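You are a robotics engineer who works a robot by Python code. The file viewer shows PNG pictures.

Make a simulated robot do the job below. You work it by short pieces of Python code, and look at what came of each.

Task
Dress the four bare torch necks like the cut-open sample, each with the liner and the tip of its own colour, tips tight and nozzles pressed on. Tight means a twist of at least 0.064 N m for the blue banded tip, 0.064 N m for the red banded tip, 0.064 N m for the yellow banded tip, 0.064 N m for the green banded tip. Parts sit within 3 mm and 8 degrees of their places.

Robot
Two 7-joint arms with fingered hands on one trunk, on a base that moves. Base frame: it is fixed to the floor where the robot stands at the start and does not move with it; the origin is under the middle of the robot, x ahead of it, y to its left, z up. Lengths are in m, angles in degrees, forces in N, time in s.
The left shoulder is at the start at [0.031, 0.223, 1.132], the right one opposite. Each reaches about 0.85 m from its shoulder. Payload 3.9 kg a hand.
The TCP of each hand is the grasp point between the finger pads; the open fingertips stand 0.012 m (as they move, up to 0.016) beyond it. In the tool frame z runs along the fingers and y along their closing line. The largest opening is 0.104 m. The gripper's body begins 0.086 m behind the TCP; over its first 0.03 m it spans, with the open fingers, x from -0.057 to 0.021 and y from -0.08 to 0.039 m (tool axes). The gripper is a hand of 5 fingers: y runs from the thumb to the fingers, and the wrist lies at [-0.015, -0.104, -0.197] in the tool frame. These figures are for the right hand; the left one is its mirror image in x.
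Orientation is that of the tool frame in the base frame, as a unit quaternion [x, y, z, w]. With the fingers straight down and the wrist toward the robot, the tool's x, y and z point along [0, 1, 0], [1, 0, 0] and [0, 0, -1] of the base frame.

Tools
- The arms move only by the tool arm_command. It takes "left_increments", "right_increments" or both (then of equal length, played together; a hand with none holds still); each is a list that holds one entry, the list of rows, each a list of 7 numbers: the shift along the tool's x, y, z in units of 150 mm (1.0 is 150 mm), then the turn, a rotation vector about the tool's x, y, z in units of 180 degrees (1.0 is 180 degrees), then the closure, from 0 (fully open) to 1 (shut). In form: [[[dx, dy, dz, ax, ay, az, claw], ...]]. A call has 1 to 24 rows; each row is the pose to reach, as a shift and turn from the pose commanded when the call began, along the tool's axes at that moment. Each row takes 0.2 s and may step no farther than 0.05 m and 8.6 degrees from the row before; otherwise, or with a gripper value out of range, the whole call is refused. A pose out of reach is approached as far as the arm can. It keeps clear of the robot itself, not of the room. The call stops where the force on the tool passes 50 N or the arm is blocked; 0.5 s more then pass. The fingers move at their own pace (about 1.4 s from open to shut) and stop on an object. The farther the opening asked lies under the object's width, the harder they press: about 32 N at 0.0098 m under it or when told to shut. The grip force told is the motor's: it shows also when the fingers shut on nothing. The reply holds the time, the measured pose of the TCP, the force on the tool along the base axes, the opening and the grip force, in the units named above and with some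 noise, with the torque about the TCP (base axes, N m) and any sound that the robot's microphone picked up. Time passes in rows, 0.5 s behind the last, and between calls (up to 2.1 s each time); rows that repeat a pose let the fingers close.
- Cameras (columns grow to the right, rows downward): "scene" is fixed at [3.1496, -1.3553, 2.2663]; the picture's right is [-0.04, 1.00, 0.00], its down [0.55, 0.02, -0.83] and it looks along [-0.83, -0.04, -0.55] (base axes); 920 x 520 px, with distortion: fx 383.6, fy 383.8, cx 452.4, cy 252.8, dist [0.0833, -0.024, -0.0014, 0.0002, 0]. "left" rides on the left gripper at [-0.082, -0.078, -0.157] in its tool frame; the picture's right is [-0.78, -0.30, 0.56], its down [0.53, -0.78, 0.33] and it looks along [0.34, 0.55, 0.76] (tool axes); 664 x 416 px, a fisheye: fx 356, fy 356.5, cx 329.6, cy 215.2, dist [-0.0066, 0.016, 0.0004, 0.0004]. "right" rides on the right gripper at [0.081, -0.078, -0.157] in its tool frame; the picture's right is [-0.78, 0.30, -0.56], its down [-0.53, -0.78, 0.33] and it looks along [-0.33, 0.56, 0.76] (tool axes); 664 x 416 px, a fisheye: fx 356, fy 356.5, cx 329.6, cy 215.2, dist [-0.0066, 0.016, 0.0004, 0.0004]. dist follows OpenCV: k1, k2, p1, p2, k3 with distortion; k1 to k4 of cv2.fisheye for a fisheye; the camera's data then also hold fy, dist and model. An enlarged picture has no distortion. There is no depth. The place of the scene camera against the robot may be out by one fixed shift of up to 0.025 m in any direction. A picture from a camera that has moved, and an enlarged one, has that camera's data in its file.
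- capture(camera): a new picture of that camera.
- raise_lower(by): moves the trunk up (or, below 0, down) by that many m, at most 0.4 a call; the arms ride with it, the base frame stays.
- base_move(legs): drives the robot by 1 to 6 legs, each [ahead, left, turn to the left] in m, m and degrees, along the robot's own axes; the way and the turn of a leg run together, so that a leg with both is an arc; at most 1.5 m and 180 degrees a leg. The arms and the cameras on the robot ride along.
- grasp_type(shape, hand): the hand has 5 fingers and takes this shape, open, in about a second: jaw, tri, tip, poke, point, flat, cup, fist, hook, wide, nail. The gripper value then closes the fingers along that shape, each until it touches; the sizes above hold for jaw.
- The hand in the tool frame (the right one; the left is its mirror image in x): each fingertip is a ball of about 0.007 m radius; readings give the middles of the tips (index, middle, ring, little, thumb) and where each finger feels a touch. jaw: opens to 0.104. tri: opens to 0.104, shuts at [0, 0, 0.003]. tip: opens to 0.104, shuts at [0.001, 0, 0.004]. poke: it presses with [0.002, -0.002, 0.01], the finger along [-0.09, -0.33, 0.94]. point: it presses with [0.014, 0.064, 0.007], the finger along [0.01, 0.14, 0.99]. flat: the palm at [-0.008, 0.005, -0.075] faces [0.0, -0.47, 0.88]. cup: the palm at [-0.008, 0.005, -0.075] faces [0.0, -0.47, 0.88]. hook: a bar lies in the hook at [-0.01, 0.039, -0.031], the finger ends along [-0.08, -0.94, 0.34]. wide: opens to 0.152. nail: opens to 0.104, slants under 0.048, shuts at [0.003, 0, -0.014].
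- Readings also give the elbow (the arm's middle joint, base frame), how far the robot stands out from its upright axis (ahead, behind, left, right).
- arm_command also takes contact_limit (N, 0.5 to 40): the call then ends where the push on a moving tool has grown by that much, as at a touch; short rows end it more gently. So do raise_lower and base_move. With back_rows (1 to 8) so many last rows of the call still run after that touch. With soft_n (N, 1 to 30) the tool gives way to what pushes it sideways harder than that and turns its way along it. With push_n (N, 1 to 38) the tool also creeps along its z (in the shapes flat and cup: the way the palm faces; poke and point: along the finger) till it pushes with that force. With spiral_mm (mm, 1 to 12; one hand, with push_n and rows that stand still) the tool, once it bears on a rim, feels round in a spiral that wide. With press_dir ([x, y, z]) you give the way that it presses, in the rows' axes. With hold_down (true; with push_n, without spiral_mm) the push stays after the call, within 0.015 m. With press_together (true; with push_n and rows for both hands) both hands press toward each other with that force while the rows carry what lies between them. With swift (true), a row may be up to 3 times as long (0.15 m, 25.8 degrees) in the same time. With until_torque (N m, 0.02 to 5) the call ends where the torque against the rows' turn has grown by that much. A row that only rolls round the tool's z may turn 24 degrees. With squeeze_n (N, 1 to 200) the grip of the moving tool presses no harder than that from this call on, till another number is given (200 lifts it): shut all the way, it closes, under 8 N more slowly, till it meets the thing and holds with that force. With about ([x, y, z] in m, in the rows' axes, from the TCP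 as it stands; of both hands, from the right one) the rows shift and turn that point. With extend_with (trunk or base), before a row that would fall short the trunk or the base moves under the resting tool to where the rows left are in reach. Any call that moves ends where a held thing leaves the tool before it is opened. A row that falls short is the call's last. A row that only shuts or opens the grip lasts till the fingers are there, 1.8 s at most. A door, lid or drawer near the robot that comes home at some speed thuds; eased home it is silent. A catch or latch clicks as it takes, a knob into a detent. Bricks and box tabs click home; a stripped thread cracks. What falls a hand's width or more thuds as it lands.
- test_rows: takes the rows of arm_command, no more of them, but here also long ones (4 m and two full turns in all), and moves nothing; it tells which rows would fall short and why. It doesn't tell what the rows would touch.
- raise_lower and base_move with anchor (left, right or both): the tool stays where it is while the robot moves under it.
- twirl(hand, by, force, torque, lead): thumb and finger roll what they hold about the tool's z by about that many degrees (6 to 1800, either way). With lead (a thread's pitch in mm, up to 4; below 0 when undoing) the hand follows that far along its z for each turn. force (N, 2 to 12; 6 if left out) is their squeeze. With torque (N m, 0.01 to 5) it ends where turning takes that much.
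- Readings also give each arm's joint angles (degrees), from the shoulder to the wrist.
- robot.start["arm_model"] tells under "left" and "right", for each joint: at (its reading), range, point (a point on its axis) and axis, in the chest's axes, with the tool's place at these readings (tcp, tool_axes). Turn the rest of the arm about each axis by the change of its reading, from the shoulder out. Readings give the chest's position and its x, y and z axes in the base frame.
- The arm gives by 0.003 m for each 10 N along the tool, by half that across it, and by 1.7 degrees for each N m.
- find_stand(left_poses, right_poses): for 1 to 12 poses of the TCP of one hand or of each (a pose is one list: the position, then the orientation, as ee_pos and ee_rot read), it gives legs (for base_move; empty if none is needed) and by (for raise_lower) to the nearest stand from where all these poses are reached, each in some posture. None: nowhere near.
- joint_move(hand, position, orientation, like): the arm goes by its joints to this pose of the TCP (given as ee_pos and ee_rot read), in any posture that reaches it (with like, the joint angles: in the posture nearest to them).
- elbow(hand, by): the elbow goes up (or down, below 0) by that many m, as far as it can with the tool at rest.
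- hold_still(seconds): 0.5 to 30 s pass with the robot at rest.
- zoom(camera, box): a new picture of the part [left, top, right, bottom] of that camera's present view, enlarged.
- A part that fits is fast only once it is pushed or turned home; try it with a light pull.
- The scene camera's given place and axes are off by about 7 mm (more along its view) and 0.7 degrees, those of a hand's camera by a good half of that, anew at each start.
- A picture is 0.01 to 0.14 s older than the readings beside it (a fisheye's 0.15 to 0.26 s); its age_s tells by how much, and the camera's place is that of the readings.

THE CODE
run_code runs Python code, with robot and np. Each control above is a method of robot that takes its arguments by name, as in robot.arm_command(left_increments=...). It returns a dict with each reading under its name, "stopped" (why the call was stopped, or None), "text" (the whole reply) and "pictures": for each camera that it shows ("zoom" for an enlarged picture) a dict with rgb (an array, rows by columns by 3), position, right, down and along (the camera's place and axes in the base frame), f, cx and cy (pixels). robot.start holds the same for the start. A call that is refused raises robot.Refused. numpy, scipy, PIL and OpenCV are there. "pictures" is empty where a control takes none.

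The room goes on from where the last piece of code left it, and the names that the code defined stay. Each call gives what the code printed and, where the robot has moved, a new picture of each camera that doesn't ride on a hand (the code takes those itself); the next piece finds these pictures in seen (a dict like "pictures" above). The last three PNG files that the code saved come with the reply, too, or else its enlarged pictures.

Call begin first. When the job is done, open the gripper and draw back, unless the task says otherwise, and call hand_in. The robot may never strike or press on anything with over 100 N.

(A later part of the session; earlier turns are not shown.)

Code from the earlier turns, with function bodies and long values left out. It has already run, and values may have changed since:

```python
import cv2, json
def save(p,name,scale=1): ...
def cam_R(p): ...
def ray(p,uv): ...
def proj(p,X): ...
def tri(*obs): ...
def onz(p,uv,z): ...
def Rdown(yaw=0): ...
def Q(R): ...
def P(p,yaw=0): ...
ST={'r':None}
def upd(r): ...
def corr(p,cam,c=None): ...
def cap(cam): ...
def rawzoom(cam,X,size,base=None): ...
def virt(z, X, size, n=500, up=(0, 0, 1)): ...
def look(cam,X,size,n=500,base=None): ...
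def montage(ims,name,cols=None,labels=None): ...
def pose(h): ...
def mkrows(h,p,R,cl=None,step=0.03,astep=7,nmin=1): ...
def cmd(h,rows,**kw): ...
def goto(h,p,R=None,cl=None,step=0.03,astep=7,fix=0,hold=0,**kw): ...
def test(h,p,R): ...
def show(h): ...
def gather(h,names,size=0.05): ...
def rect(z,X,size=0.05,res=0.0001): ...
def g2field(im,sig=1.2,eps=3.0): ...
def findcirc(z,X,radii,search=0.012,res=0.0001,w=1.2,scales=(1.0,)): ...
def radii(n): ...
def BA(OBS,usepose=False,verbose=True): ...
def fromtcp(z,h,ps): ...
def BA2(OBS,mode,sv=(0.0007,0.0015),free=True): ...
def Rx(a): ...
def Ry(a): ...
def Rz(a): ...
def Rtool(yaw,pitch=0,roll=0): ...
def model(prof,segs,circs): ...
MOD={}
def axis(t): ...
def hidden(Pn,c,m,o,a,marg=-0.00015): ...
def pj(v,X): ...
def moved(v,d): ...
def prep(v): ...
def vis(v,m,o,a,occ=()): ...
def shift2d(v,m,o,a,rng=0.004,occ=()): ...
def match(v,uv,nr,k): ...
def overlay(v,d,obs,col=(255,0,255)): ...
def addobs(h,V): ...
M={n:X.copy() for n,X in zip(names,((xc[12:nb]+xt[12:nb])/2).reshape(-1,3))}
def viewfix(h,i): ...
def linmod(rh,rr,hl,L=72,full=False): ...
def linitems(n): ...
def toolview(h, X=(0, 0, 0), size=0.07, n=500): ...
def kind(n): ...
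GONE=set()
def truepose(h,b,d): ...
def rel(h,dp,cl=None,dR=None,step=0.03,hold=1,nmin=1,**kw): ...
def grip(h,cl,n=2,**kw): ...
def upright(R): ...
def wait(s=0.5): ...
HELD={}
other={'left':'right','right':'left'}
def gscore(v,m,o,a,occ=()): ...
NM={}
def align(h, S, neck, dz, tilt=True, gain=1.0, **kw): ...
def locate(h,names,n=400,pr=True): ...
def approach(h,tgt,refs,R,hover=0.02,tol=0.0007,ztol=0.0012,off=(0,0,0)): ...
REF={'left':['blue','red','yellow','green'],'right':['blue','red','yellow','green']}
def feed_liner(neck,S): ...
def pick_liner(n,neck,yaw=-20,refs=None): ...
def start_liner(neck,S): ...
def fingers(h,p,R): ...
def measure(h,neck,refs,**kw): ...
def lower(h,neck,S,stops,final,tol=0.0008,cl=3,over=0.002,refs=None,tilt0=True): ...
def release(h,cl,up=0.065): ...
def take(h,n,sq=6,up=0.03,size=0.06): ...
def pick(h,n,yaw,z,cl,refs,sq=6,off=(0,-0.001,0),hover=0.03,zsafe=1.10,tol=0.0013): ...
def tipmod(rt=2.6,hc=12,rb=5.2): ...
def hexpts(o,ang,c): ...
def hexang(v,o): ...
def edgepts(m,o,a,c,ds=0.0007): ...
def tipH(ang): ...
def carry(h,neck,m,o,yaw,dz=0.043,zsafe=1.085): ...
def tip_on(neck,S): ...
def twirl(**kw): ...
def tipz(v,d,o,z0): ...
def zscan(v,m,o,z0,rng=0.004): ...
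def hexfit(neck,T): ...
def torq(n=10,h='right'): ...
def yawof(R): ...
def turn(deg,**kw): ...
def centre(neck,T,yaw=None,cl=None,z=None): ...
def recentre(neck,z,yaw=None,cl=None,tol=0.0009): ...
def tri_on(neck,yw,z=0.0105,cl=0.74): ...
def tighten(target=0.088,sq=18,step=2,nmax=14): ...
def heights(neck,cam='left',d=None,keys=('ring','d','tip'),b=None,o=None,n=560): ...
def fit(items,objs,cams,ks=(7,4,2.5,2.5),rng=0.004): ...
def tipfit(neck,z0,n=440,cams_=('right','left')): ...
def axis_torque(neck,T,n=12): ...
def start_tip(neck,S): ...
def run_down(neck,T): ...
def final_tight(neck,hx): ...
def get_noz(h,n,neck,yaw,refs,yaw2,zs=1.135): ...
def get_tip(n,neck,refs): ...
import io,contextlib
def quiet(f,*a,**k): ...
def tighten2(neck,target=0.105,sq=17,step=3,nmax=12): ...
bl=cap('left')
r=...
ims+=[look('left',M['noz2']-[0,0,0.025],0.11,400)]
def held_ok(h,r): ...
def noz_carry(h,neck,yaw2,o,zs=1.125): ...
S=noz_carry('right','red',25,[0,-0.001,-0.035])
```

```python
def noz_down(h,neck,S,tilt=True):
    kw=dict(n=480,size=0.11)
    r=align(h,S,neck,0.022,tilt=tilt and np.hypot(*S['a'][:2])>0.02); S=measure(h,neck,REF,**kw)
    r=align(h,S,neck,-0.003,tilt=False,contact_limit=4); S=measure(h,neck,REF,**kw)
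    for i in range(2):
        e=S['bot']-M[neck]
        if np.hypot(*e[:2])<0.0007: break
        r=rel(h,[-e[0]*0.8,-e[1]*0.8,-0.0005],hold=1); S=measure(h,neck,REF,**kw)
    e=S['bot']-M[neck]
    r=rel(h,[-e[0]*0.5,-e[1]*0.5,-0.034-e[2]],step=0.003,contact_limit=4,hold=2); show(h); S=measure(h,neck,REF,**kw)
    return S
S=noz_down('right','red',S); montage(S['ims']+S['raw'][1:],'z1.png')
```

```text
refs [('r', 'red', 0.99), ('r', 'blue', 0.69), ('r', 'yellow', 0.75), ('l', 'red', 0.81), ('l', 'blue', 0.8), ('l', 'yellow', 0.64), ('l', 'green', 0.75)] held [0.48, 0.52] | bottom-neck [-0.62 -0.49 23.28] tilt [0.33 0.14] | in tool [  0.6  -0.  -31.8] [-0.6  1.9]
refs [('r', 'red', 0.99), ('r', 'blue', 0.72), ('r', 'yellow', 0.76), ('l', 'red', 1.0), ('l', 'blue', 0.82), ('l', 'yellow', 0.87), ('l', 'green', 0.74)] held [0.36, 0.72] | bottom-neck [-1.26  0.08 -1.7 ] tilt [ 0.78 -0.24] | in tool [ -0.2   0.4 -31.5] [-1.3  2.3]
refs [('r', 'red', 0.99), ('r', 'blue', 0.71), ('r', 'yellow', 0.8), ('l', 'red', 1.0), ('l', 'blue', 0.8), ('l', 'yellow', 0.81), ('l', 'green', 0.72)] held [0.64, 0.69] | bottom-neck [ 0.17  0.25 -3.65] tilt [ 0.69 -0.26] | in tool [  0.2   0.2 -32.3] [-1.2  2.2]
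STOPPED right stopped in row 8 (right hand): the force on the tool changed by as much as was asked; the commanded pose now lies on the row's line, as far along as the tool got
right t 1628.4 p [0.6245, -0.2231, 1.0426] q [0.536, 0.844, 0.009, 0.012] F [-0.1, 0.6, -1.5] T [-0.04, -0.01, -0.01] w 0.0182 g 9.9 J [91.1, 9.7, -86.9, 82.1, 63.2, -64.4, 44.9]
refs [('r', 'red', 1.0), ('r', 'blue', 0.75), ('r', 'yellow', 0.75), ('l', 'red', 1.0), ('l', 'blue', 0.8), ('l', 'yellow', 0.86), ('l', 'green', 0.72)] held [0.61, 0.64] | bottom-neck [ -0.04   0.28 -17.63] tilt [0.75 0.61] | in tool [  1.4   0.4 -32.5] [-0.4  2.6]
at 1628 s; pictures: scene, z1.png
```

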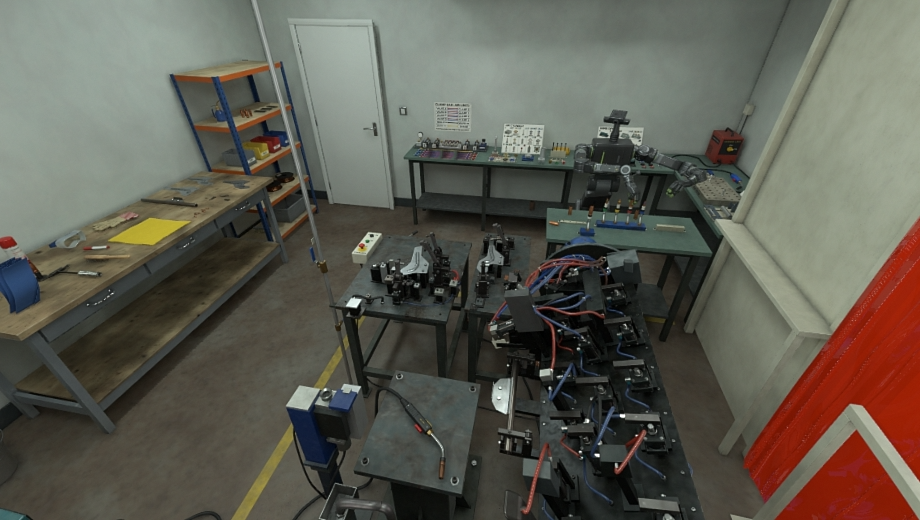

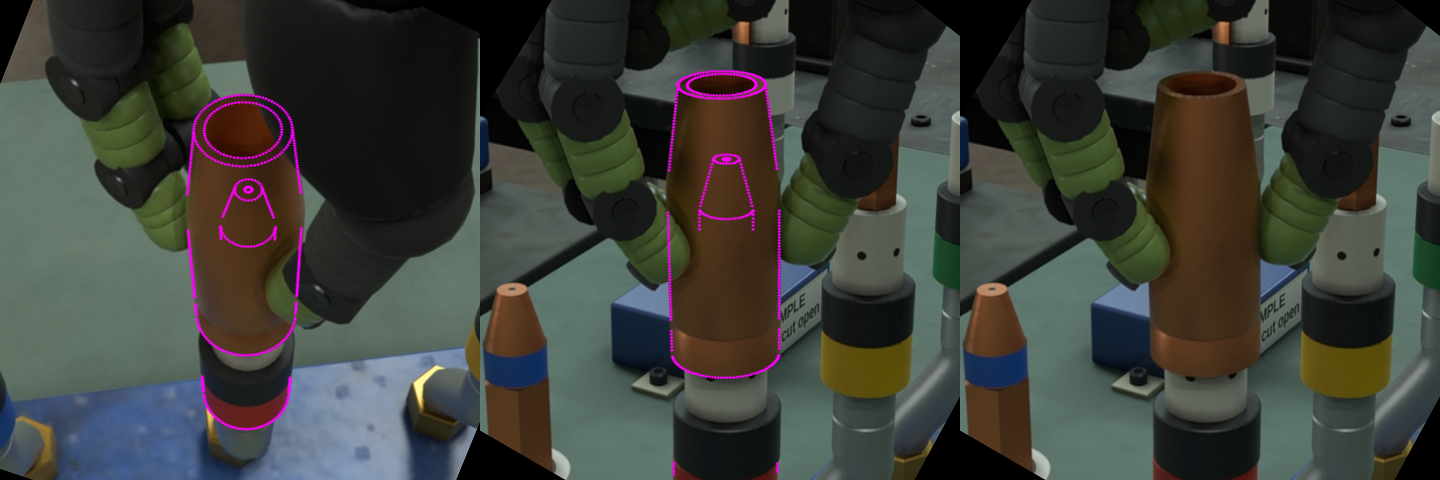

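```python
def snd(r): return [l for l in r['text'].split('\n') if any(w in l for w in ('sound','heard','click','microphone'))]
for i in range(7):
    r=rel('right',(0,0,-0.0025),step=0.0013,contact_limit=8,hold=3); print(r['right_ee_pos'],r.get('right_mean force'),r['right_ft_force'],snd(r))
    if r['stopped'] or r.get('right_mean force',[0,0,0])[2]>6: break
S=measure('right','red',REF,n=480,size=0.11); montage(S['raw'],'z1.png')
```

```text
[0.6247, -0.2232, 1.0421] [-0.78, 0.23, 1.38] [-1.6, -0.7, 1.5] []
[0.6256, -0.2232, 1.0388] [0.19, -0.05, 3.13] [0.5, -0.5, 3.0] []
[0.6251, -0.2228, 1.0364] [0.37, -0.23, 2.91] [-0.7, -0.1, 2.5] []
[0.625, -0.2236, 1.0355] [-0.11, 0.6, 4.45] [0.0, 1.3, 4.8] []
[0.6261, -0.2229, 1.035] [-0.9, 0.09, 6.47] [-1.1, 0.8, 7.8] []
refs [('r', 'red', 1.0), ('r', 'blue', 0.76), ('r', 'yellow', 0.79), ('l', 'red', 1.0), ('l', 'blue', 0.8), ('l', 'yellow', 0.91), ('l', 'green', 0.75)] held [0.59, 0.7] | bottom-neck [ -0.19   0.28 -23.54] tilt [1.37 0.85] | in tool [  0.8   1.2 -33.4] [-0.4  3.5]
at 1634 s; pictures: scene, z1.png
```

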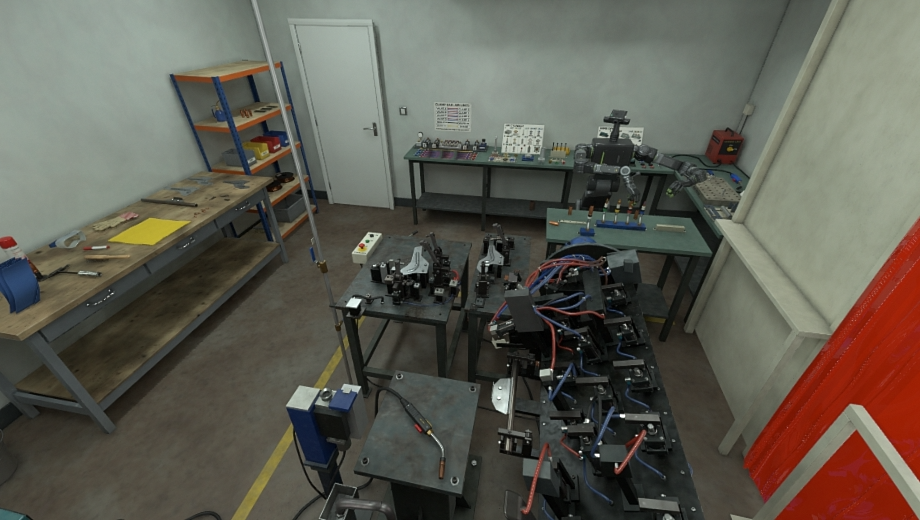

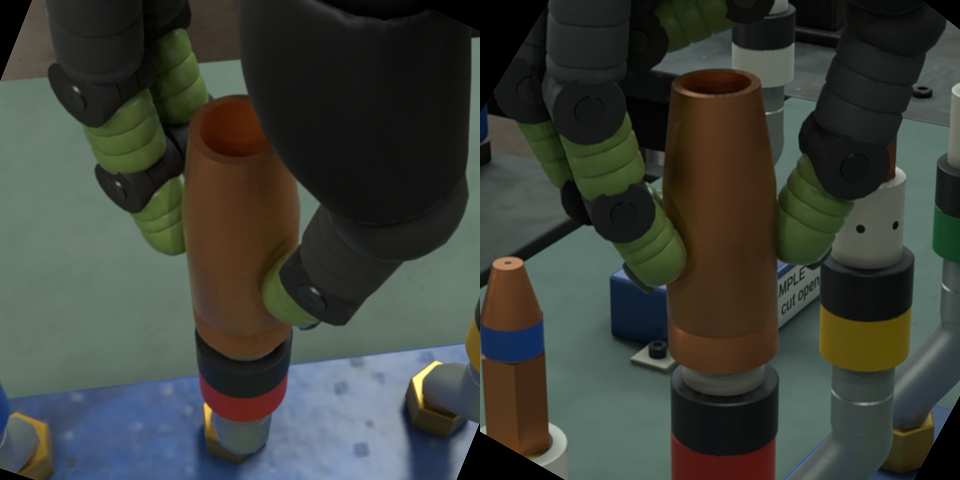

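```python
r=grip('right',1.0,3,squeeze_n=22); print(r['right_mean force'],r['right_finger_force'],r.get('right_touch'))
for i in range(8):
    r=rel('right',(0,0,-0.002),step=0.001,contact_limit=10,hold=3); print(r['right_ee_pos'],r.get('right_mean force'),r['right_finger_force'],snd(r))
    if r['stopped'] or r.get('right_mean force',[0,0,0])[2]>17 or np.hypot(*r['right_mean force'][:2])>8: break
S=measure('right','red',REF,n=480,size=0.11); montage(S['raw'],'z1.png')
```

```text
[-1.35, 0.18, 6.17] 22.0 [[0.006, 0.0107, 0.0038], [-0.0073, 0.0104, 0.0027], None, None, [-0.0001, -0.0123, 0.002]]
[0.6243, -0.2226, 1.0329] [-1.11, -0.9, 8.69] 22.2 []
[0.6241, -0.2226, 1.0314] [-1.33, -0.85, 11.19] 22.0 []
[0.624, -0.2224, 1.0309] [-1.48, -1.33, 12.56] 22.0 []
[0.6245, -0.2228, 1.0312] [-1.05, -0.51, 15.05] 22.6 []
[0.6244, -0.2239, 1.0262] [-0.66, -0.26, 11.05] 22.0 ['heard: snap']
[0.6248, -0.2233, 1.025] [-1.95, -1.51, 13.83] 22.1 []
[0.6249, -0.2235, 1.0248] [-0.74, -0.95, 15.06] 21.8 []
[0.625, -0.2217, 1.0234] [-0.17, -0.49, 16.77] 22.7 []
refs [('r', 'red', 1.0), ('r', 'blue', 0.77), ('r', 'yellow', 0.79), ('l', 'red', 1.0), ('l', 'blue', 0.83), ('l', 'yellow', 0.52), ('l', 'green', 0.72)] held [0.63, 0.62] | bottom-neck [ -0.35   0.37 -31.54] tilt [0.43 0.06] | in tool [ -0.2   0.5 -35.8] [-0.6  2.7]
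at 1647 s; pictures: scene, z1.png
```

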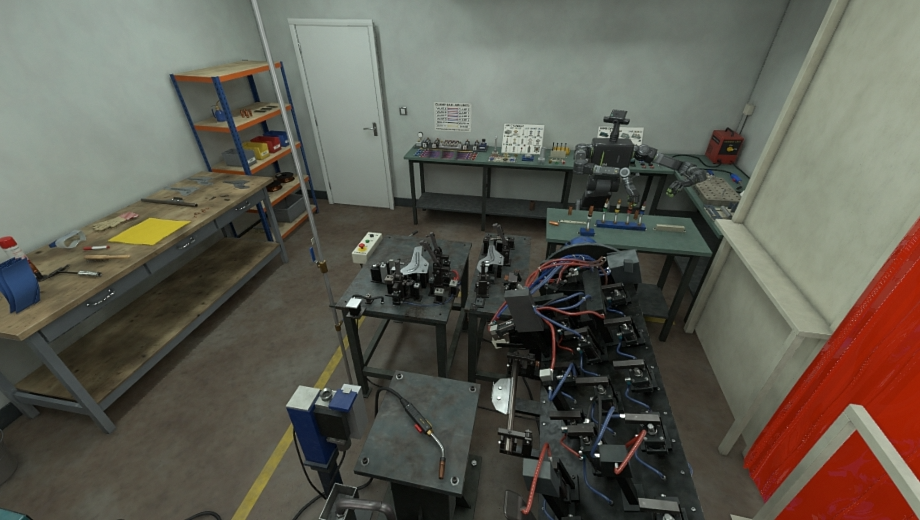

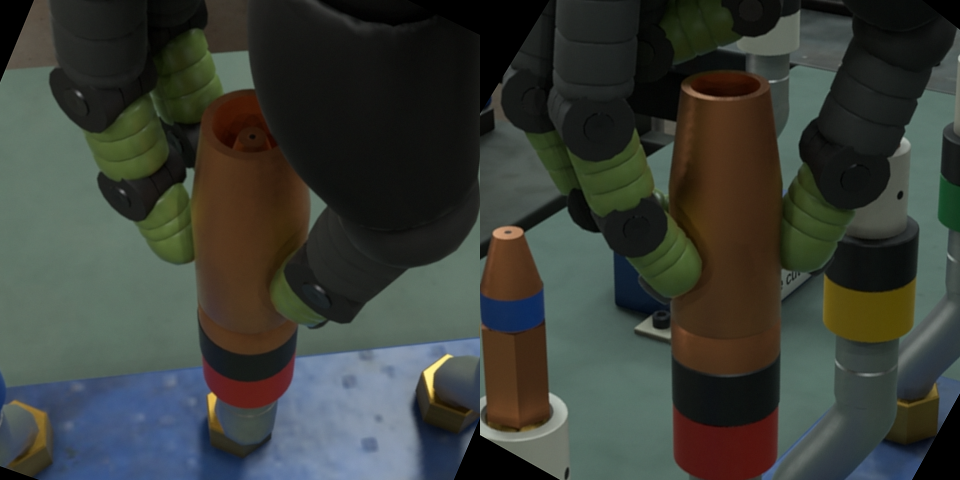

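```python
def ease_pull(h):
    for i in range(12):
        f=ST['r'].get(h+'_mean force',ST['r'][h+'_ft_force'])[2]
        if f<-2.5: break
        r=rel(h,(0,0,0.003 if f>7 else 0.0012),step=0.001,hold=3)
    print('light pull',r.get(h+'_mean force'),r[h+'_ee_pos'],snd(r))
MOD['neckN']=model([(34.4,9.6),(10.4,12.9),(-31.6,12.6),(-32.01,13),(-46,13),(-46.01,12.6),(-61,12.6),(-61.01,8.5),(-70,8.5)],
   [(33.4,9.72,14.4,12.2),(-47,12.6,-60,12.6),(-25,12.6,-31,12.6)],[(34.4,9.6,'full'),(34.4,7.55,'full'),(-61,12.6,'front')])
def noz_release(h,neck):
    ease_pull(h); grip(h,0.6,4); r=rel(h,(0,0,0.075),step=0.008,contact_limit=4,hold=1); NM[neck]=MOD['neckN']
    return heights(neck,cam=other[h],keys=('ring','noz'))[1]
im=noz_release('right','red'); montage([im],'z1.png')
```

```text
light pull [1.97, 1.51, -5.0] [0.6247, -0.2222, 1.0272] []
red 0.78 {'ring': (-31.6, 0.79), 'noz': (34.7, 0.85)}
at 1662 s; pictures: scene, z1.png
```

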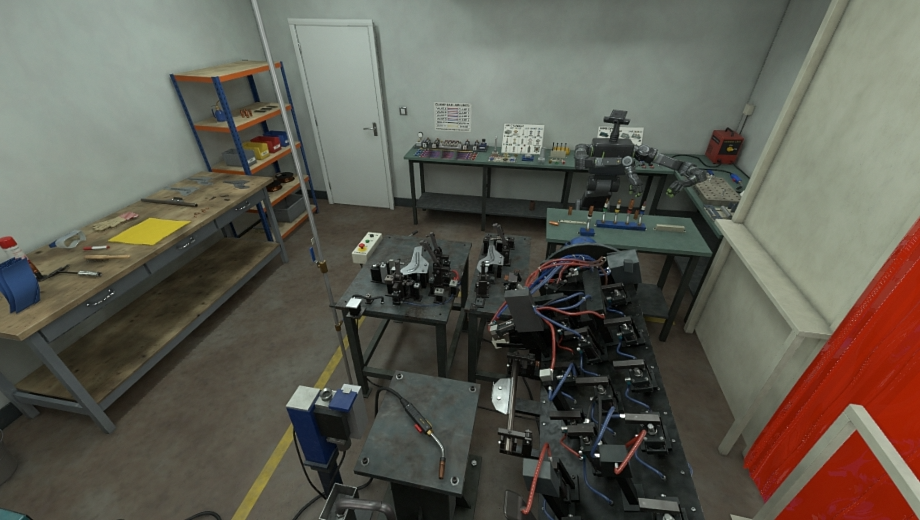

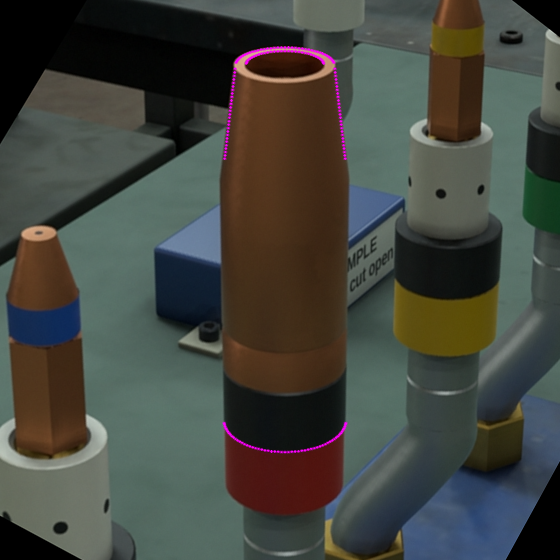

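```python
def noz_pick(h,n,yaw,refs):
    L=pick(h,n,yaw,0.877,0.62,refs,off=(0,-0.001,0),hover=0.057,zsafe=1.11)
    r=grip(h,1.0,5,squeeze_n=10); r=wait(1.5); print(r.get(h+'_touch'),r[h+'_finger_force'],r[h+'_width'],r[h+'_mean force'])
    r=rel(h,(0,0,0.004),step=0.001); assert held_ok(h,r); r=wait(1.5); assert held_ok(h,r); print(r.get(h+'_touch'),r[h+'_mean force']); GONE.add(n)
def noz_press(h,neck):
    heard=False
    for i in range(8):
        r=rel(h,(0,0,-0.0025),step=0.0013,contact_limit=8,hold=2); f=r.get(h+'_mean force',r[h+'_ft_force'])
        if f[2]>4: break
    r=grip(h,1.0,3,squeeze_n=22); log=[]
    for i in range(12):
        r=rel(h,(0,0,-0.002),step=0.001,contact_limit=10,hold=3); f=r.get(h+'_mean force',r[h+'_ft_force']); log.append((round(f[2],1),snd(r)))
        heard=heard or any('snap' in s for s in snd(r))
        if (heard and f[2]>13) or f[2]>21 or np.hypot(*f[:2])>8: break
    print(log,f); S=measure(h,neck,REF,n=480,size=0.11); return S,heard
noz_pick('right','noz3',0,['green','yellow'])
S=noz_carry('right','yellow',25,[0,-0.001,-0.037]); ims=S['ims'][1:]
if min(S['q'])>0.35 and np.hypot(*S['a'][:2])<0.1:
    S=noz_down('right','yellow',S); ims+=S['raw'][1:]
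    if S['bot'][2]-M['yellow'][2]<-0.012:
        S,heard=noz_press('right','yellow'); ims+=S['raw'][1:]
montage(ims,'z1.png')
```

```text
locate right [('noz3', 0.93)] d [ 1.2 -0.  -3.8] true [ 0.4399 -0.5776  0.9311] ax [-0.07 -0.11]
locate right [('noz3', 0.72)] d [ 1.4 -2.  -1.1] true [ 0.4392 -0.5778  0.8846] ax [-0.05 -0.16]
locate right [('noz3', 0.6)] d [ 0.  -1.6 -1.6] true [ 0.4393 -0.5777  0.8774] ax [-0.   -0.14]
approach err [ 0.78  0.59 -0.43]
right t 1673.4 p [0.4388, -0.5755, 0.8773] q [0.708, 0.706, -0.002, 0.0] F [0.5, 0.9, -0.1] T [-0.01, -0.04, 0.03] w 0.0399 g 0.2 J [65.7, 73.4, -91.4, 124.8, 34.7, -51.9, 63.4]
None
[[0.0051, 0.0126, 0.004], [-0.0083, 0.0127, 0.0038], None, None, [-0.0012, -0.0106, 0.003]] 10.4 0.0175 [-0.32, 0.01, 0.3]
[[0.0052, 0.0122, 0.0037], [-0.0064, 0.0128, 0.0036], None, None, [-0.0013, -0.0111, 0.0034]] [0.02, 0.0, -0.87]
right t 1696.5 p [0.6087, -0.3005, 1.1026] q [0.536, 0.844, 0.0, 0.001] F [0.47, -0.05, -0.65] T [-0.01, 0.02, 0.0] w 0.0185 g 10.1 J [92.0, 20.9, -76.8, 89.8, 69.2, -73.4, 36.9]
[[0.0049, 0.0111, 0.0025], [-0.0086, 0.0127, 0.0041], None, None, [-0.0027, -0.0115, 0.0032]]
refs [('r', 'yellow', 0.57), ('r', 'blue', 0.71), ('r', 'red', 0.79), ('r', 'green', 0.79), ('l', 'yellow', 0.72), ('l', 'blue', 0.81), ('l', 'red', 0.88), ('l', 'green', 0.76)] held [0.28, 0.24] | bottom-neck [ 0.07  0.1  49.58] tilt [-5.6   0.99] | in tool [  2.2  -4.6 -39.3] [ 3.3 -4.5]
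at 1697 s; pictures: scene, z1.png
```

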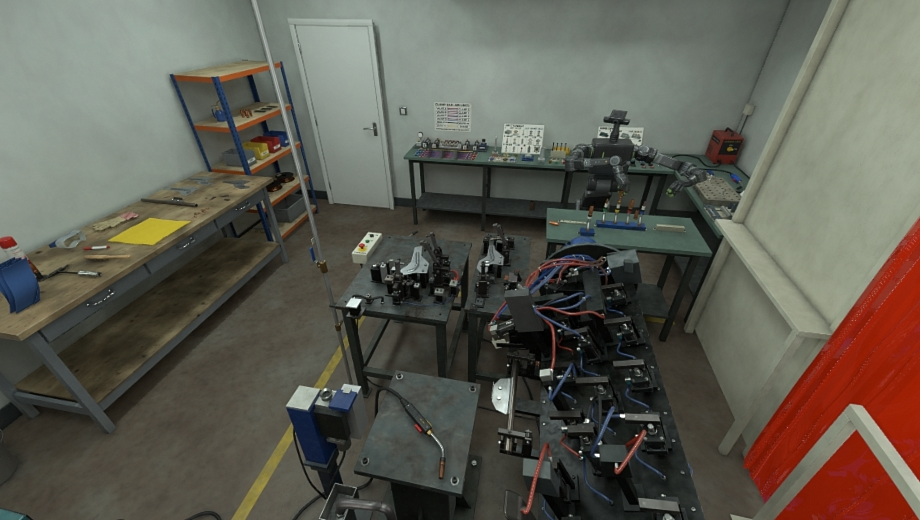

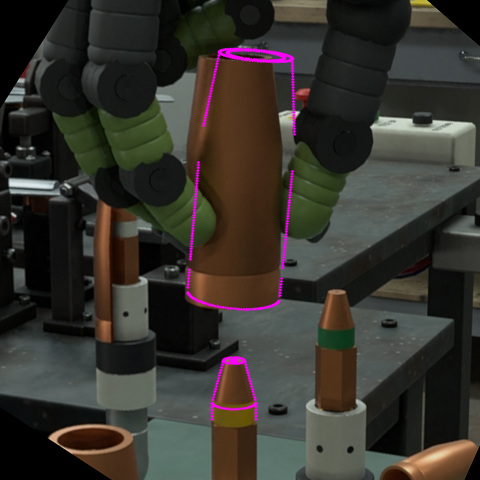

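```python
MOD['noz']=model([(0,9.6),(-26,13.0),(-58,12.7),(-66,12.6)],[(-1,9.73,-22,12.5),(-30,12.95,-57,12.7),(-60,12.6,-65,12.6)],[(0,9.6,'full'),(0,7.55,'full'),(-66,12.6,'front')])
def refit(h,neck,o):
    best=None
    for dz in (0,0.003):
        HELD[h]=dict(m=MOD['noz'],o=np.array(o)+[0,0,dz],a=np.array([0,0,-1.]))
        S=quiet(measure,h,neck,REF,n=480,size=0.13)
        if best is None or sum(S['q'])>best[0]: best=(sum(S['q']),dict(HELD[h]))
    HELD[h]=best[1]; return measure(h,neck,REF,n=480,size=0.13)
S=refit('right','yellow',[-0.001,0.001,-0.038]); ims=S['ims']
if min(S['q'])>0.4 and np.hypot(*S['a'][:2])<0.1:
    S=noz_down('right','yellow',S)
    if S['bot'][2]-M['yellow'][2]<-0.012:
        S,heard=noz_press('right','yellow')
    ims+=S['raw'][1:]
montage(ims,'z1.png')
```

```text
refs [('r', 'yellow', 0.57), ('r', 'blue', 0.71), ('r', 'red', 0.79), ('r', 'green', 0.8), ('l', 'yellow', 0.72), ('l', 'blue', 0.8), ('l', 'red', 0.88), ('l', 'green', 0.76)] held [0.39, 0.65] | bottom-neck [ 0.25  0.14 48.4 ] tilt [-0.34 -1.35] | in tool [ -2.9  -0.1 -38.4] [-1.1 -0.7]
at 1697 s; pictures: z1.png
```

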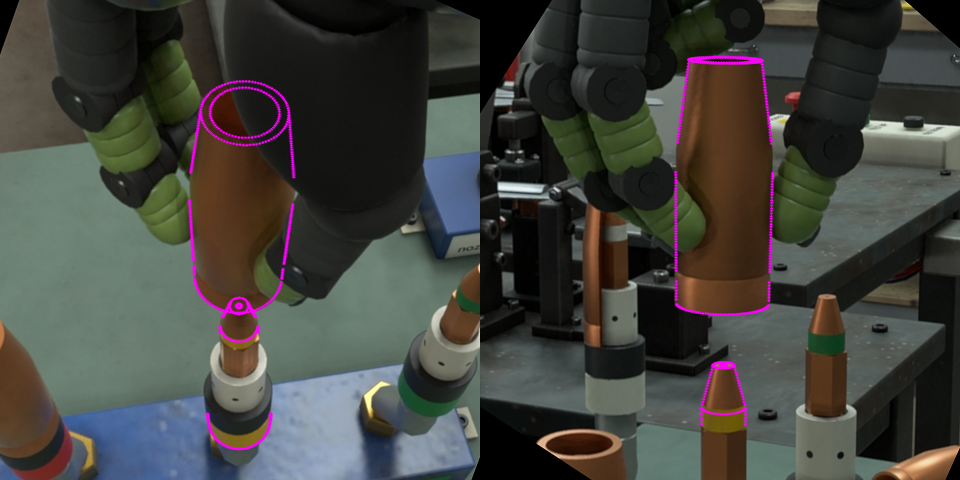

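```python
S=noz_down('right','yellow',S); ims=S['ims']
if S['bot'][2]-M['yellow'][2]<-0.012:
    S,heard=noz_press('right','yellow'); ims+=S['raw'][1:]
montage(ims,'z1.png')
```

```text
refs [('r', 'yellow', 0.95), ('r', 'blue', 0.77), ('r', 'red', 0.78), ('r', 'green', 0.73), ('l', 'yellow', 0.88), ('l', 'blue', 0.82), ('l', 'red', 0.87), ('l', 'green', 0.81)] held [0.48, 0.73] | bottom-neck [-0.41 -0.78 21.  ] tilt [0.07 1.  ] | in tool [ -2.2  -0.1 -38.4] [-0.4 -0.6]
refs [('r', 'yellow', 0.95), ('r', 'blue', 0.78), ('r', 'red', 0.87), ('r', 'green', 0.74), ('l', 'yellow', 0.94), ('l', 'blue', 0.82), ('l', 'red', 0.86), ('l', 'green', 0.98)] held [0.32, 0.63] | bottom-neck [ 0.48 -0.04 -1.54] tilt [0.01 0.74] | in tool [ -2.1  -0.3 -37.7] [-0.4 -0.5]
STOPPED right stopped in row 7 (right hand): the force on the tool changed by as much as was asked; the commanded pose now lies on the row's line, as far along as the tool got
right t 1701.5 p [0.6087, -0.2998, 1.0351] q [0.537, 0.843, -0.013, 0.003] F [-0.2, 1.2, -1.6] T [0.03, 0.01, -0.01] w 0.0183 g 9.1 J [86.5, 21.0, -80.9, 90.7, 63.2, -69.1, 38.8]
refs [('r', 'yellow', 0.95), ('r', 'blue', 0.82), ('r', 'red', 0.8), ('r', 'green', 0.8), ('l', 'yellow', 0.95), ('l', 'blue', 0.81), ('l', 'red', 0.88), ('l', 'green', 1.0)] held [0.53, 0.73] | bottom-neck [ -0.18   0.28 -18.09] tilt [ 0.39 -0.24] | in tool [ -2.6  -0.8 -38.5] [-1.5 -0.7]
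[(6.0, []), (8.7, []), (10.3, []), (12.6, []), (12.3, []), (15.3, []), (11.2, []), (14.0, ['heard: snap'])] [-2.82, 0.11, 13.99]
refs [('r', 'yellow', 0.94), ('r', 'blue', 0.8), ('r', 'red', 0.85), ('r', 'green', 0.77), ('l', 'yellow', 0.94), ('l', 'blue', 0.77), ('l', 'red', 0.82), ('l', 'green', 0.47)] held [0.18, 0.26] | bottom-neck [ -0.5    0.49 -35.89] tilt [1.29 0.06] | in tool [ -4.1   0.8 -37.4] [-1.6  0.9]
at 1717 s; pictures: scene, z1.png
```

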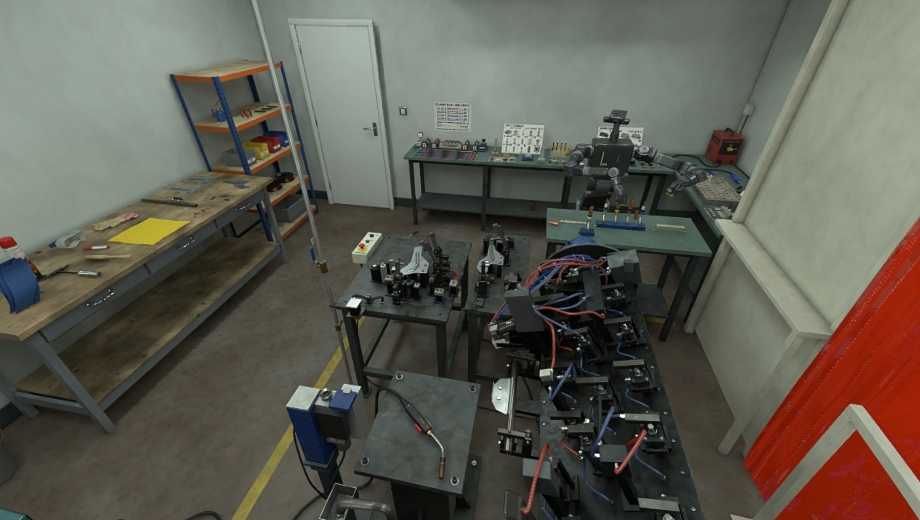

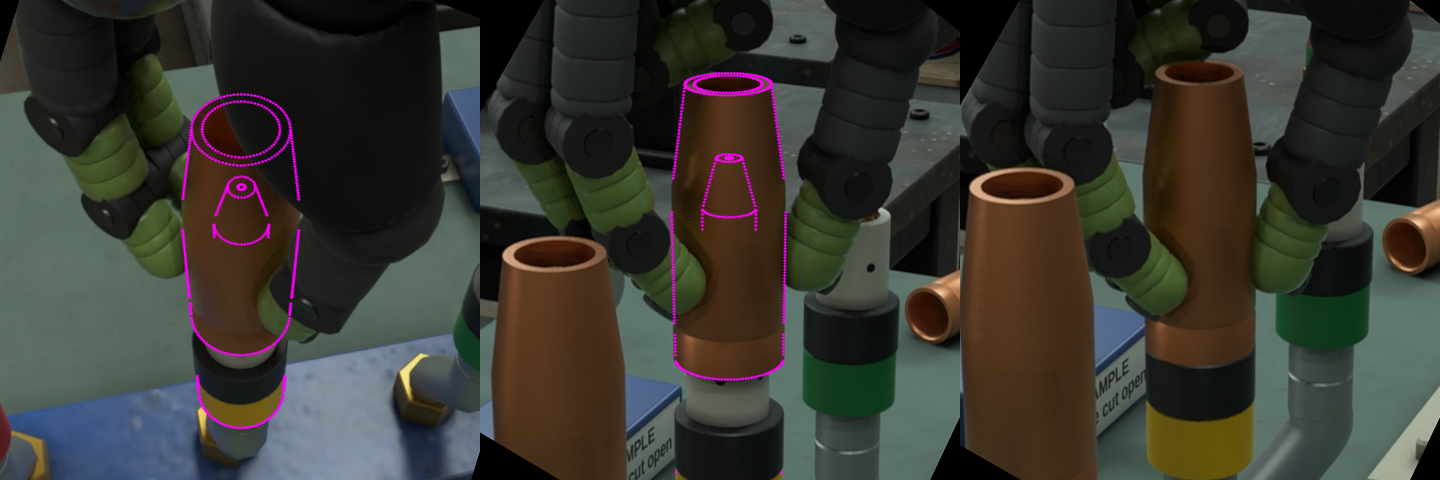

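```python
im=noz_release('right','yellow'); ims=[im]
print(test('right',[M['noz1'][0],M['noz1'][1],1.11],Rdown(30)).split('\n')[0])
noz_pick('right','noz1',30,['blue','red'])
def noz_carry(h,neck,yaw2,o,zs=1.125):
    for dz in (0.008,0.015):
        r=rel(h,(0,0,dz),step=0.003,hold=4); assert held_ok(h,r)
    p,R=pose(h); r=rel(h,(0,0,zs-p[2]),step=0.015); assert held_ok(h,r)
    r=goto(h,[M[neck][0],M[neck][1],zs],Rdown(yaw2),step=0.015,astep=4); assert held_ok(h,r)
    r=rel(h,(0,0,1.10-zs),step=0.006,hold=3); show(h); print(r.get(h+'_touch'))
    return refit(h,neck,o)
S=noz_carry('right','blue',25,[0,0,-0.0385]); ims+=S['ims']
montage(ims,'z1.png')
```

```text
light pull [-2.8, 0.28, -3.69] [0.6087, -0.2987, 1.0186] []
yellow 0.75 {'ring': (-31.6, 0.82), 'noz': (34.6, 0.81)}
every row is in reach
locate right [('noz1', 0.87), ('blue', 0.23), ('red', 0.11)] d [ 0.8  0.7 -2.4] true [ 0.5105 -0.1154  0.9326] ax [ 0.11 -0.03]
locate right [('noz1', 0.68), ('blue', 0.33), ('red', 0.05)] d [0.3 0.8 1.9] true [ 0.5049 -0.1135  0.885 ] ax [0.08 0.06]
locate right [('noz1', 0.6), ('blue', 0.54), ('red', 0.01)] d [-0.7 -0.8  1.4] true [ 0.5065 -0.1142  0.8783] ax [ 0.24 -0.09]
locate right [('noz1', 0.58), ('blue', 0.54), ('red', 0.03)] d [-1.5  0.4 -0.4] true [ 0.5075 -0.1146  0.8753] ax [ 0.16 -0.11]
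locate right [('noz1', 0.58), ('blue', 0.46), ('red', 0.03)] d [ 0.4 -0.  -2.9] true [ 0.509  -0.1143  0.8747] ax [ 0.16 -0.13]
locate right [('noz1', 0.59), ('blue', 0.54), ('red', 0.03)] d [ 1.2 -0.  -2.8] true [ 0.5083 -0.1149  0.8772] ax [ 0.18 -0.03]
approach err [-0.39  0.23 -0.23]
right t 1742.1 p [0.5079, -0.1141, 0.8787] q [0.502, 0.865, 0.0, 0.001] F [-0.3, -0.9, -0.7] T [0.01, -0.02, -0.01] w 0.0401 g 0.1 J [69.1, -1.9, -92.2, 88.3, 36.5, -67.3, 60.6]
None
[[0.0061, 0.0088, 0.0035], [-0.0067, 0.0101, 0.0042], None, None, [0.0009, -0.0139, 0.003]] 10.1 0.0161 [0.07, 0.01, 0.12]
[[0.0073, 0.0088, 0.0043], [-0.0069, 0.0099, 0.004], None, None, [0.0007, -0.0138, 0.0024]] [-0.03, -0.07, -0.9]
right t 1759.8 p [0.6368, -0.1442, 1.0997] q [0.534, 0.845, 0.002, 0.004] F [0.07, -0.06, -0.66] T [0.0, 0.02, -0.02] w 0.0159 g 10.5 J [99.7, -5.1, -87.8, 64.2, 73.5, -65.5, 41.1]
[[0.0071, 0.0089, 0.0049], [-0.0069, 0.0103, 0.0026], None, None, [0.0, -0.0144, 0.0027]]
refs [('r', 'blue', 0.66), ('r', 'red', 0.85), ('l', 'blue', 0.81), ('l', 'red', 0.89), ('l', 'yellow', 0.75), ('l', 'green', 0.72)] held [0.57, 0.61] | bottom-neck [-0.11 -2.76 45.2 ] tilt [-0.29  1.92] | in tool [  1.4  -0.9 -37.7] [1.8 1.1]
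at 1760 s; pictures: scene, z1.png
```

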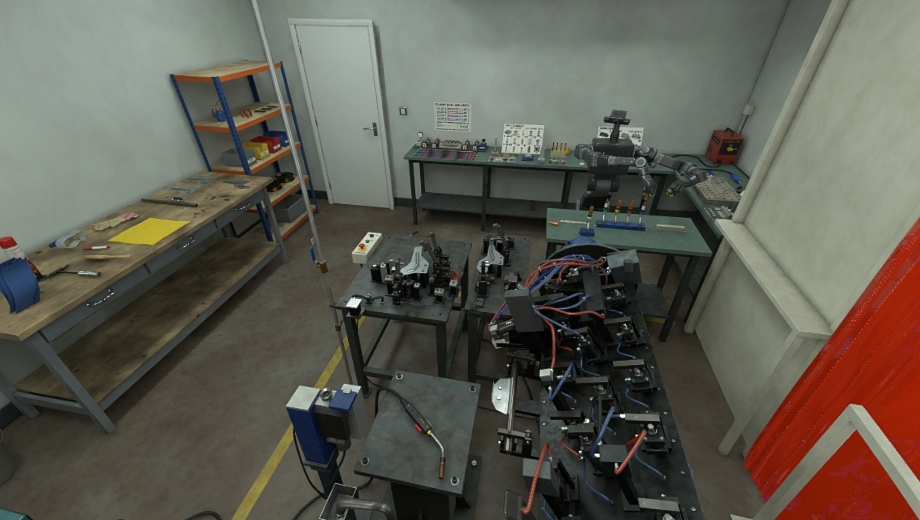

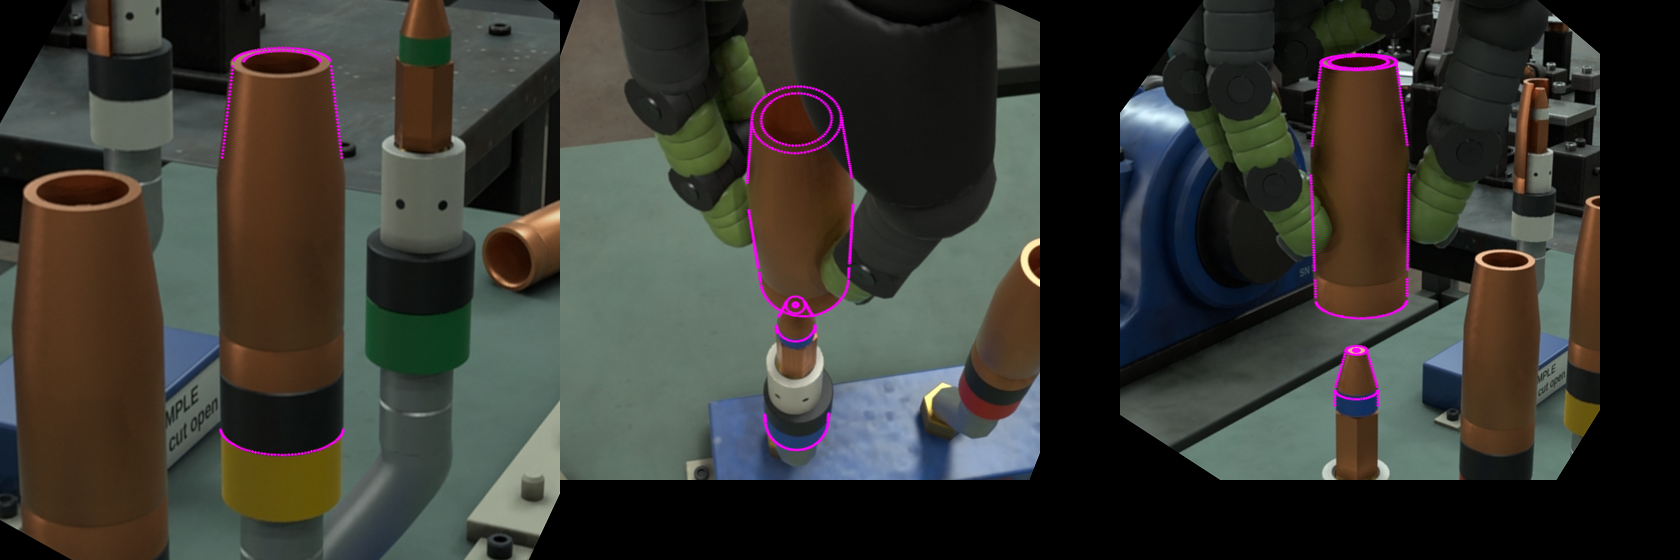

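```python
S=noz_down('right','blue',S); ims=S['ims'][1:]
if S['bot'][2]-M['blue'][2]<-0.012:
    S,heard=noz_press('right','blue'); ims+=S['raw'][1:]
    if heard: ims.append(noz_release('right','blue'))
montage(ims,'z1.png')
```

```text
refs [('r', 'blue', 0.82), ('r', 'red', 0.91), ('l', 'blue', 0.81), ('l', 'red', 0.94), ('l', 'yellow', 0.76), ('l', 'green', 0.74)] held [0.39, 0.62] | bottom-neck [-0.4  -0.02 25.32] tilt [ 0.63 -0.  ] | in tool [  1.3  -0.8 -37. ] [1.6 1.3]
refs [('r', 'blue', 0.84), ('r', 'red', 0.9), ('l', 'blue', 1.0), ('l', 'red', 0.94), ('l', 'yellow', 0.73), ('l', 'green', 0.73)] held [0.62, 0.73] | bottom-neck [ 0.16 -0.95 -4.94] tilt [0.38 0.02] | in tool [  1.5  -0.9 -37.7] [1.8 1.1]
refs [('r', 'blue', 0.83), ('r', 'red', 0.92), ('l', 'blue', 1.0), ('l', 'red', 0.9), ('l', 'yellow', 0.74), ('l', 'green', 0.73)] held [0.59, 0.68] | bottom-neck [ 1.02 -0.81 -5.55] tilt [ 0.46 -1.03] | in tool [  0.4  -1.3 -37.5] [0.9 0.7]
refs [('r', 'blue', 0.84), ('r', 'red', 0.89), ('l', 'blue', 1.0), ('l', 'red', 0.92), ('l', 'yellow', 0.74), ('l', 'green', 0.7)] held [0.6, 0.75] | bottom-neck [-0.07  0.9  -5.67] tilt [ 0.31 -0.9 ] | in tool [  0.5  -1.4 -37.8] [1.  0.7]
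STOPPED right stopped in row 7 (right hand): the force on the tool changed by as much as was asked; the commanded pose now lies on the row's line, as far along as the tool got
right t 1766.0 p [0.6387, -0.1422, 1.0353] q [0.535, 0.845, 0.013, -0.01] F [-0.7, 0.1, -1.9] T [-0.04, -0.04, -0.01] w 0.0165 g 9.7 J [94.0, -4.2, -91.2, 66.1, 69.5, -59.7, 44.5]
refs [('r', 'blue', 0.84), ('r', 'red', 0.89), ('l', 'blue', 0.99), ('l', 'red', 0.47), ('l', 'yellow', 0.77), ('l', 'green', 0.72)] held [0.58, 0.78] | bottom-neck [ -0.01  -0.17 -18.76] tilt [-0.52  1.46] | in tool [  2.5  -1.3 -37.6] [3.5 0.8]
[(7.3, []), (10.5, []), (10.8, []), (12.7, []), (15.2, []), (10.2, []), (11.4, ['heard: snap']), (14.9, [])] [1.56, -2.97, 14.91]
refs [('r', 'blue', 0.81), ('r', 'red', 0.9), ('l', 'blue', 0.98), ('l', 'red', 0.43), ('l', 'yellow', 0.75), ('l', 'green', 0.73)] held [0.56, 0.73] | bottom-neck [ -0.15   0.02 -31.76] tilt [0.08 0.25] | in tool [  1.4  -0.4 -40. ] [2.3 1.5]
light pull [1.98, 0.33, -3.61] [0.6394, -0.1434, 1.0208] []
blue 0.7 {'ring': (-31.5, 0.82), 'noz': (35.1, 0.84)}
at 1795 s; pictures: scene, z1.png
```

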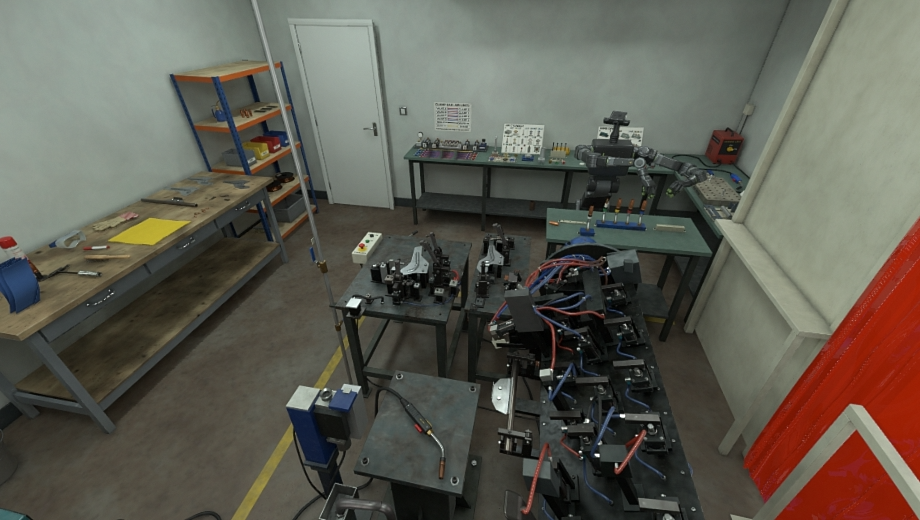

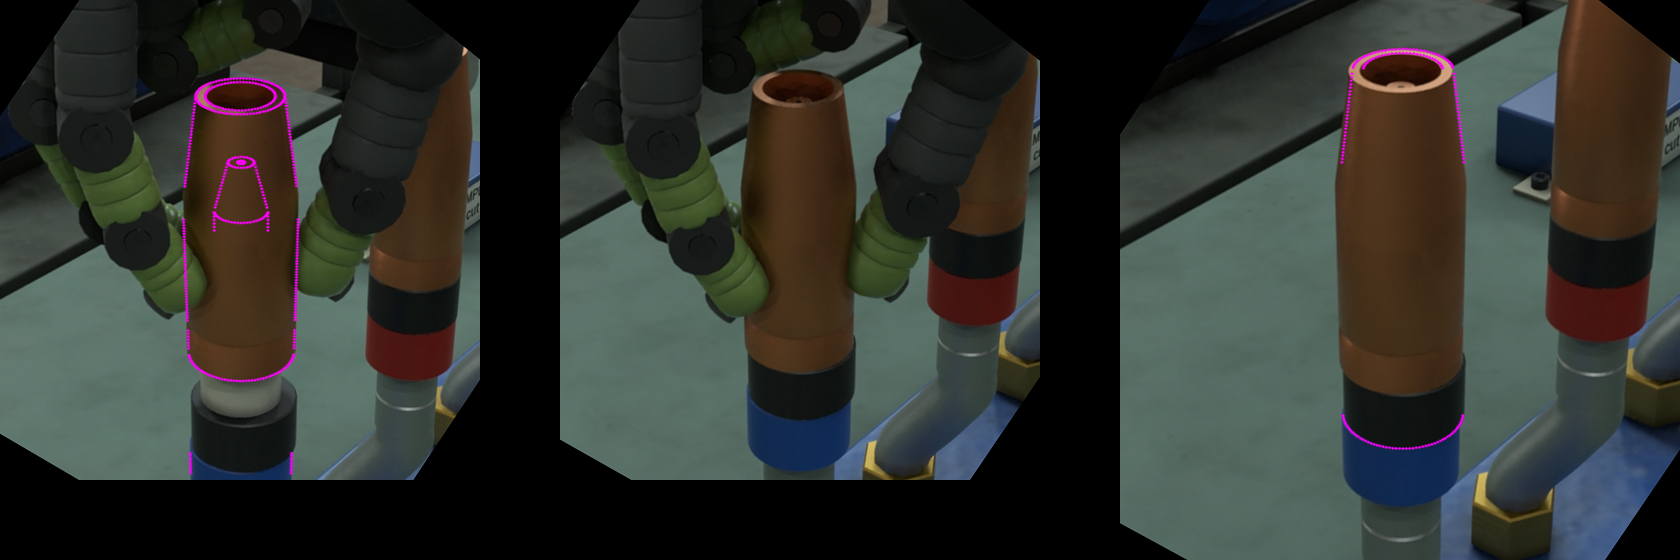

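```python
p,R=pose('right'); goto('right',[p[0],p[1],1.12],R)
goto('right',(0.56,-0.62,1.12),Rdown(0)); goto('right',(0.59,-0.73,0.98),Rdown(-10),hold=3); show('right')
def lying(h,guess,n=600,rng=0.03,yaws=np.arange(0,360,6)):
    v=look(h,guess,0.13,n); prep(v); m=MOD['noz']; best=(-9,)
    def sc(x,G):
        v['Gb']=G; a=np.array([np.cos(x[2]),np.sin(x[2]),0.005]); a/=np.linalg.norm(a); c=np.array([x[0],x[1],0.8628]); return gscore(v,m,c+a*0.033,a)
    blur=lambda s: cv2.GaussianBlur(v['G'].real,(0,0),s)+1j*cv2.GaussianBlur(v['G'].imag,(0,0),s)
    G1=blur(6)
    for y_ in np.radians(yaws):
        for dx in np.arange(-rng,rng+1e-6,0.003):
            for dy in np.arange(-rng,rng+1e-6,0.003):
                x=(guess[0]+dx,guess[1]+dy,y_); s=sc(x,G1)
                if s>best[0]: best=(s,x)
    from scipy.optimize import minimize
    x=np.array(best[1])
    for s in (4,2,1):
        G=blur(s); k=np.array([1e-3,1e-3,0.03]); x=minimize(lambda u:-sc(u*k,G),x/k,method='Nelder-Mead',options=dict(initial_simplex=x/k+np.vstack([np.zeros(3),np.eye(3)*s*0.3]))).x*k
    a=np.array([np.cos(x[2]),np.sin(x[2]),0.005]); c=np.array([x[0],x[1],0.8628]); im=v['rgb'].copy()
    for u_,w_ in pj(v,edgepts(m,c+a*0.033,a/np.linalg.norm(a),v['position'])[0]): cv2.circle(im,(int(u_),int(w_)),1,(255,0,255),-1)
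    print('centre',c,'top points to',np.degrees(x[2]),'score',round(sc(x,blur(1)),2)); return c,np.degrees(x[2]),im
c,az,im=lying('right',np.array([0.595,-0.72,0.8628]),yaws=np.arange(230,290,5),rng=0.024)
montage([im,cap('right')],'z1.png')
```

```text
right t 1802.1 p [0.5895, -0.7286, 0.9803] q [0.764, 0.645, 0.0, 0.003] F [0.16, -0.2, -0.03] T [-0.01, -0.04, -0.04] w 0.0424 g 0.0 J [86.1, 64.2, -89.9, 84.9, 70.7, -51.9, 29.5]
centre [ 0.6024 -0.7245  0.8628] top points to 231.06013399095477 score 0.3
at 1802 s; pictures: scene, z1.png
```

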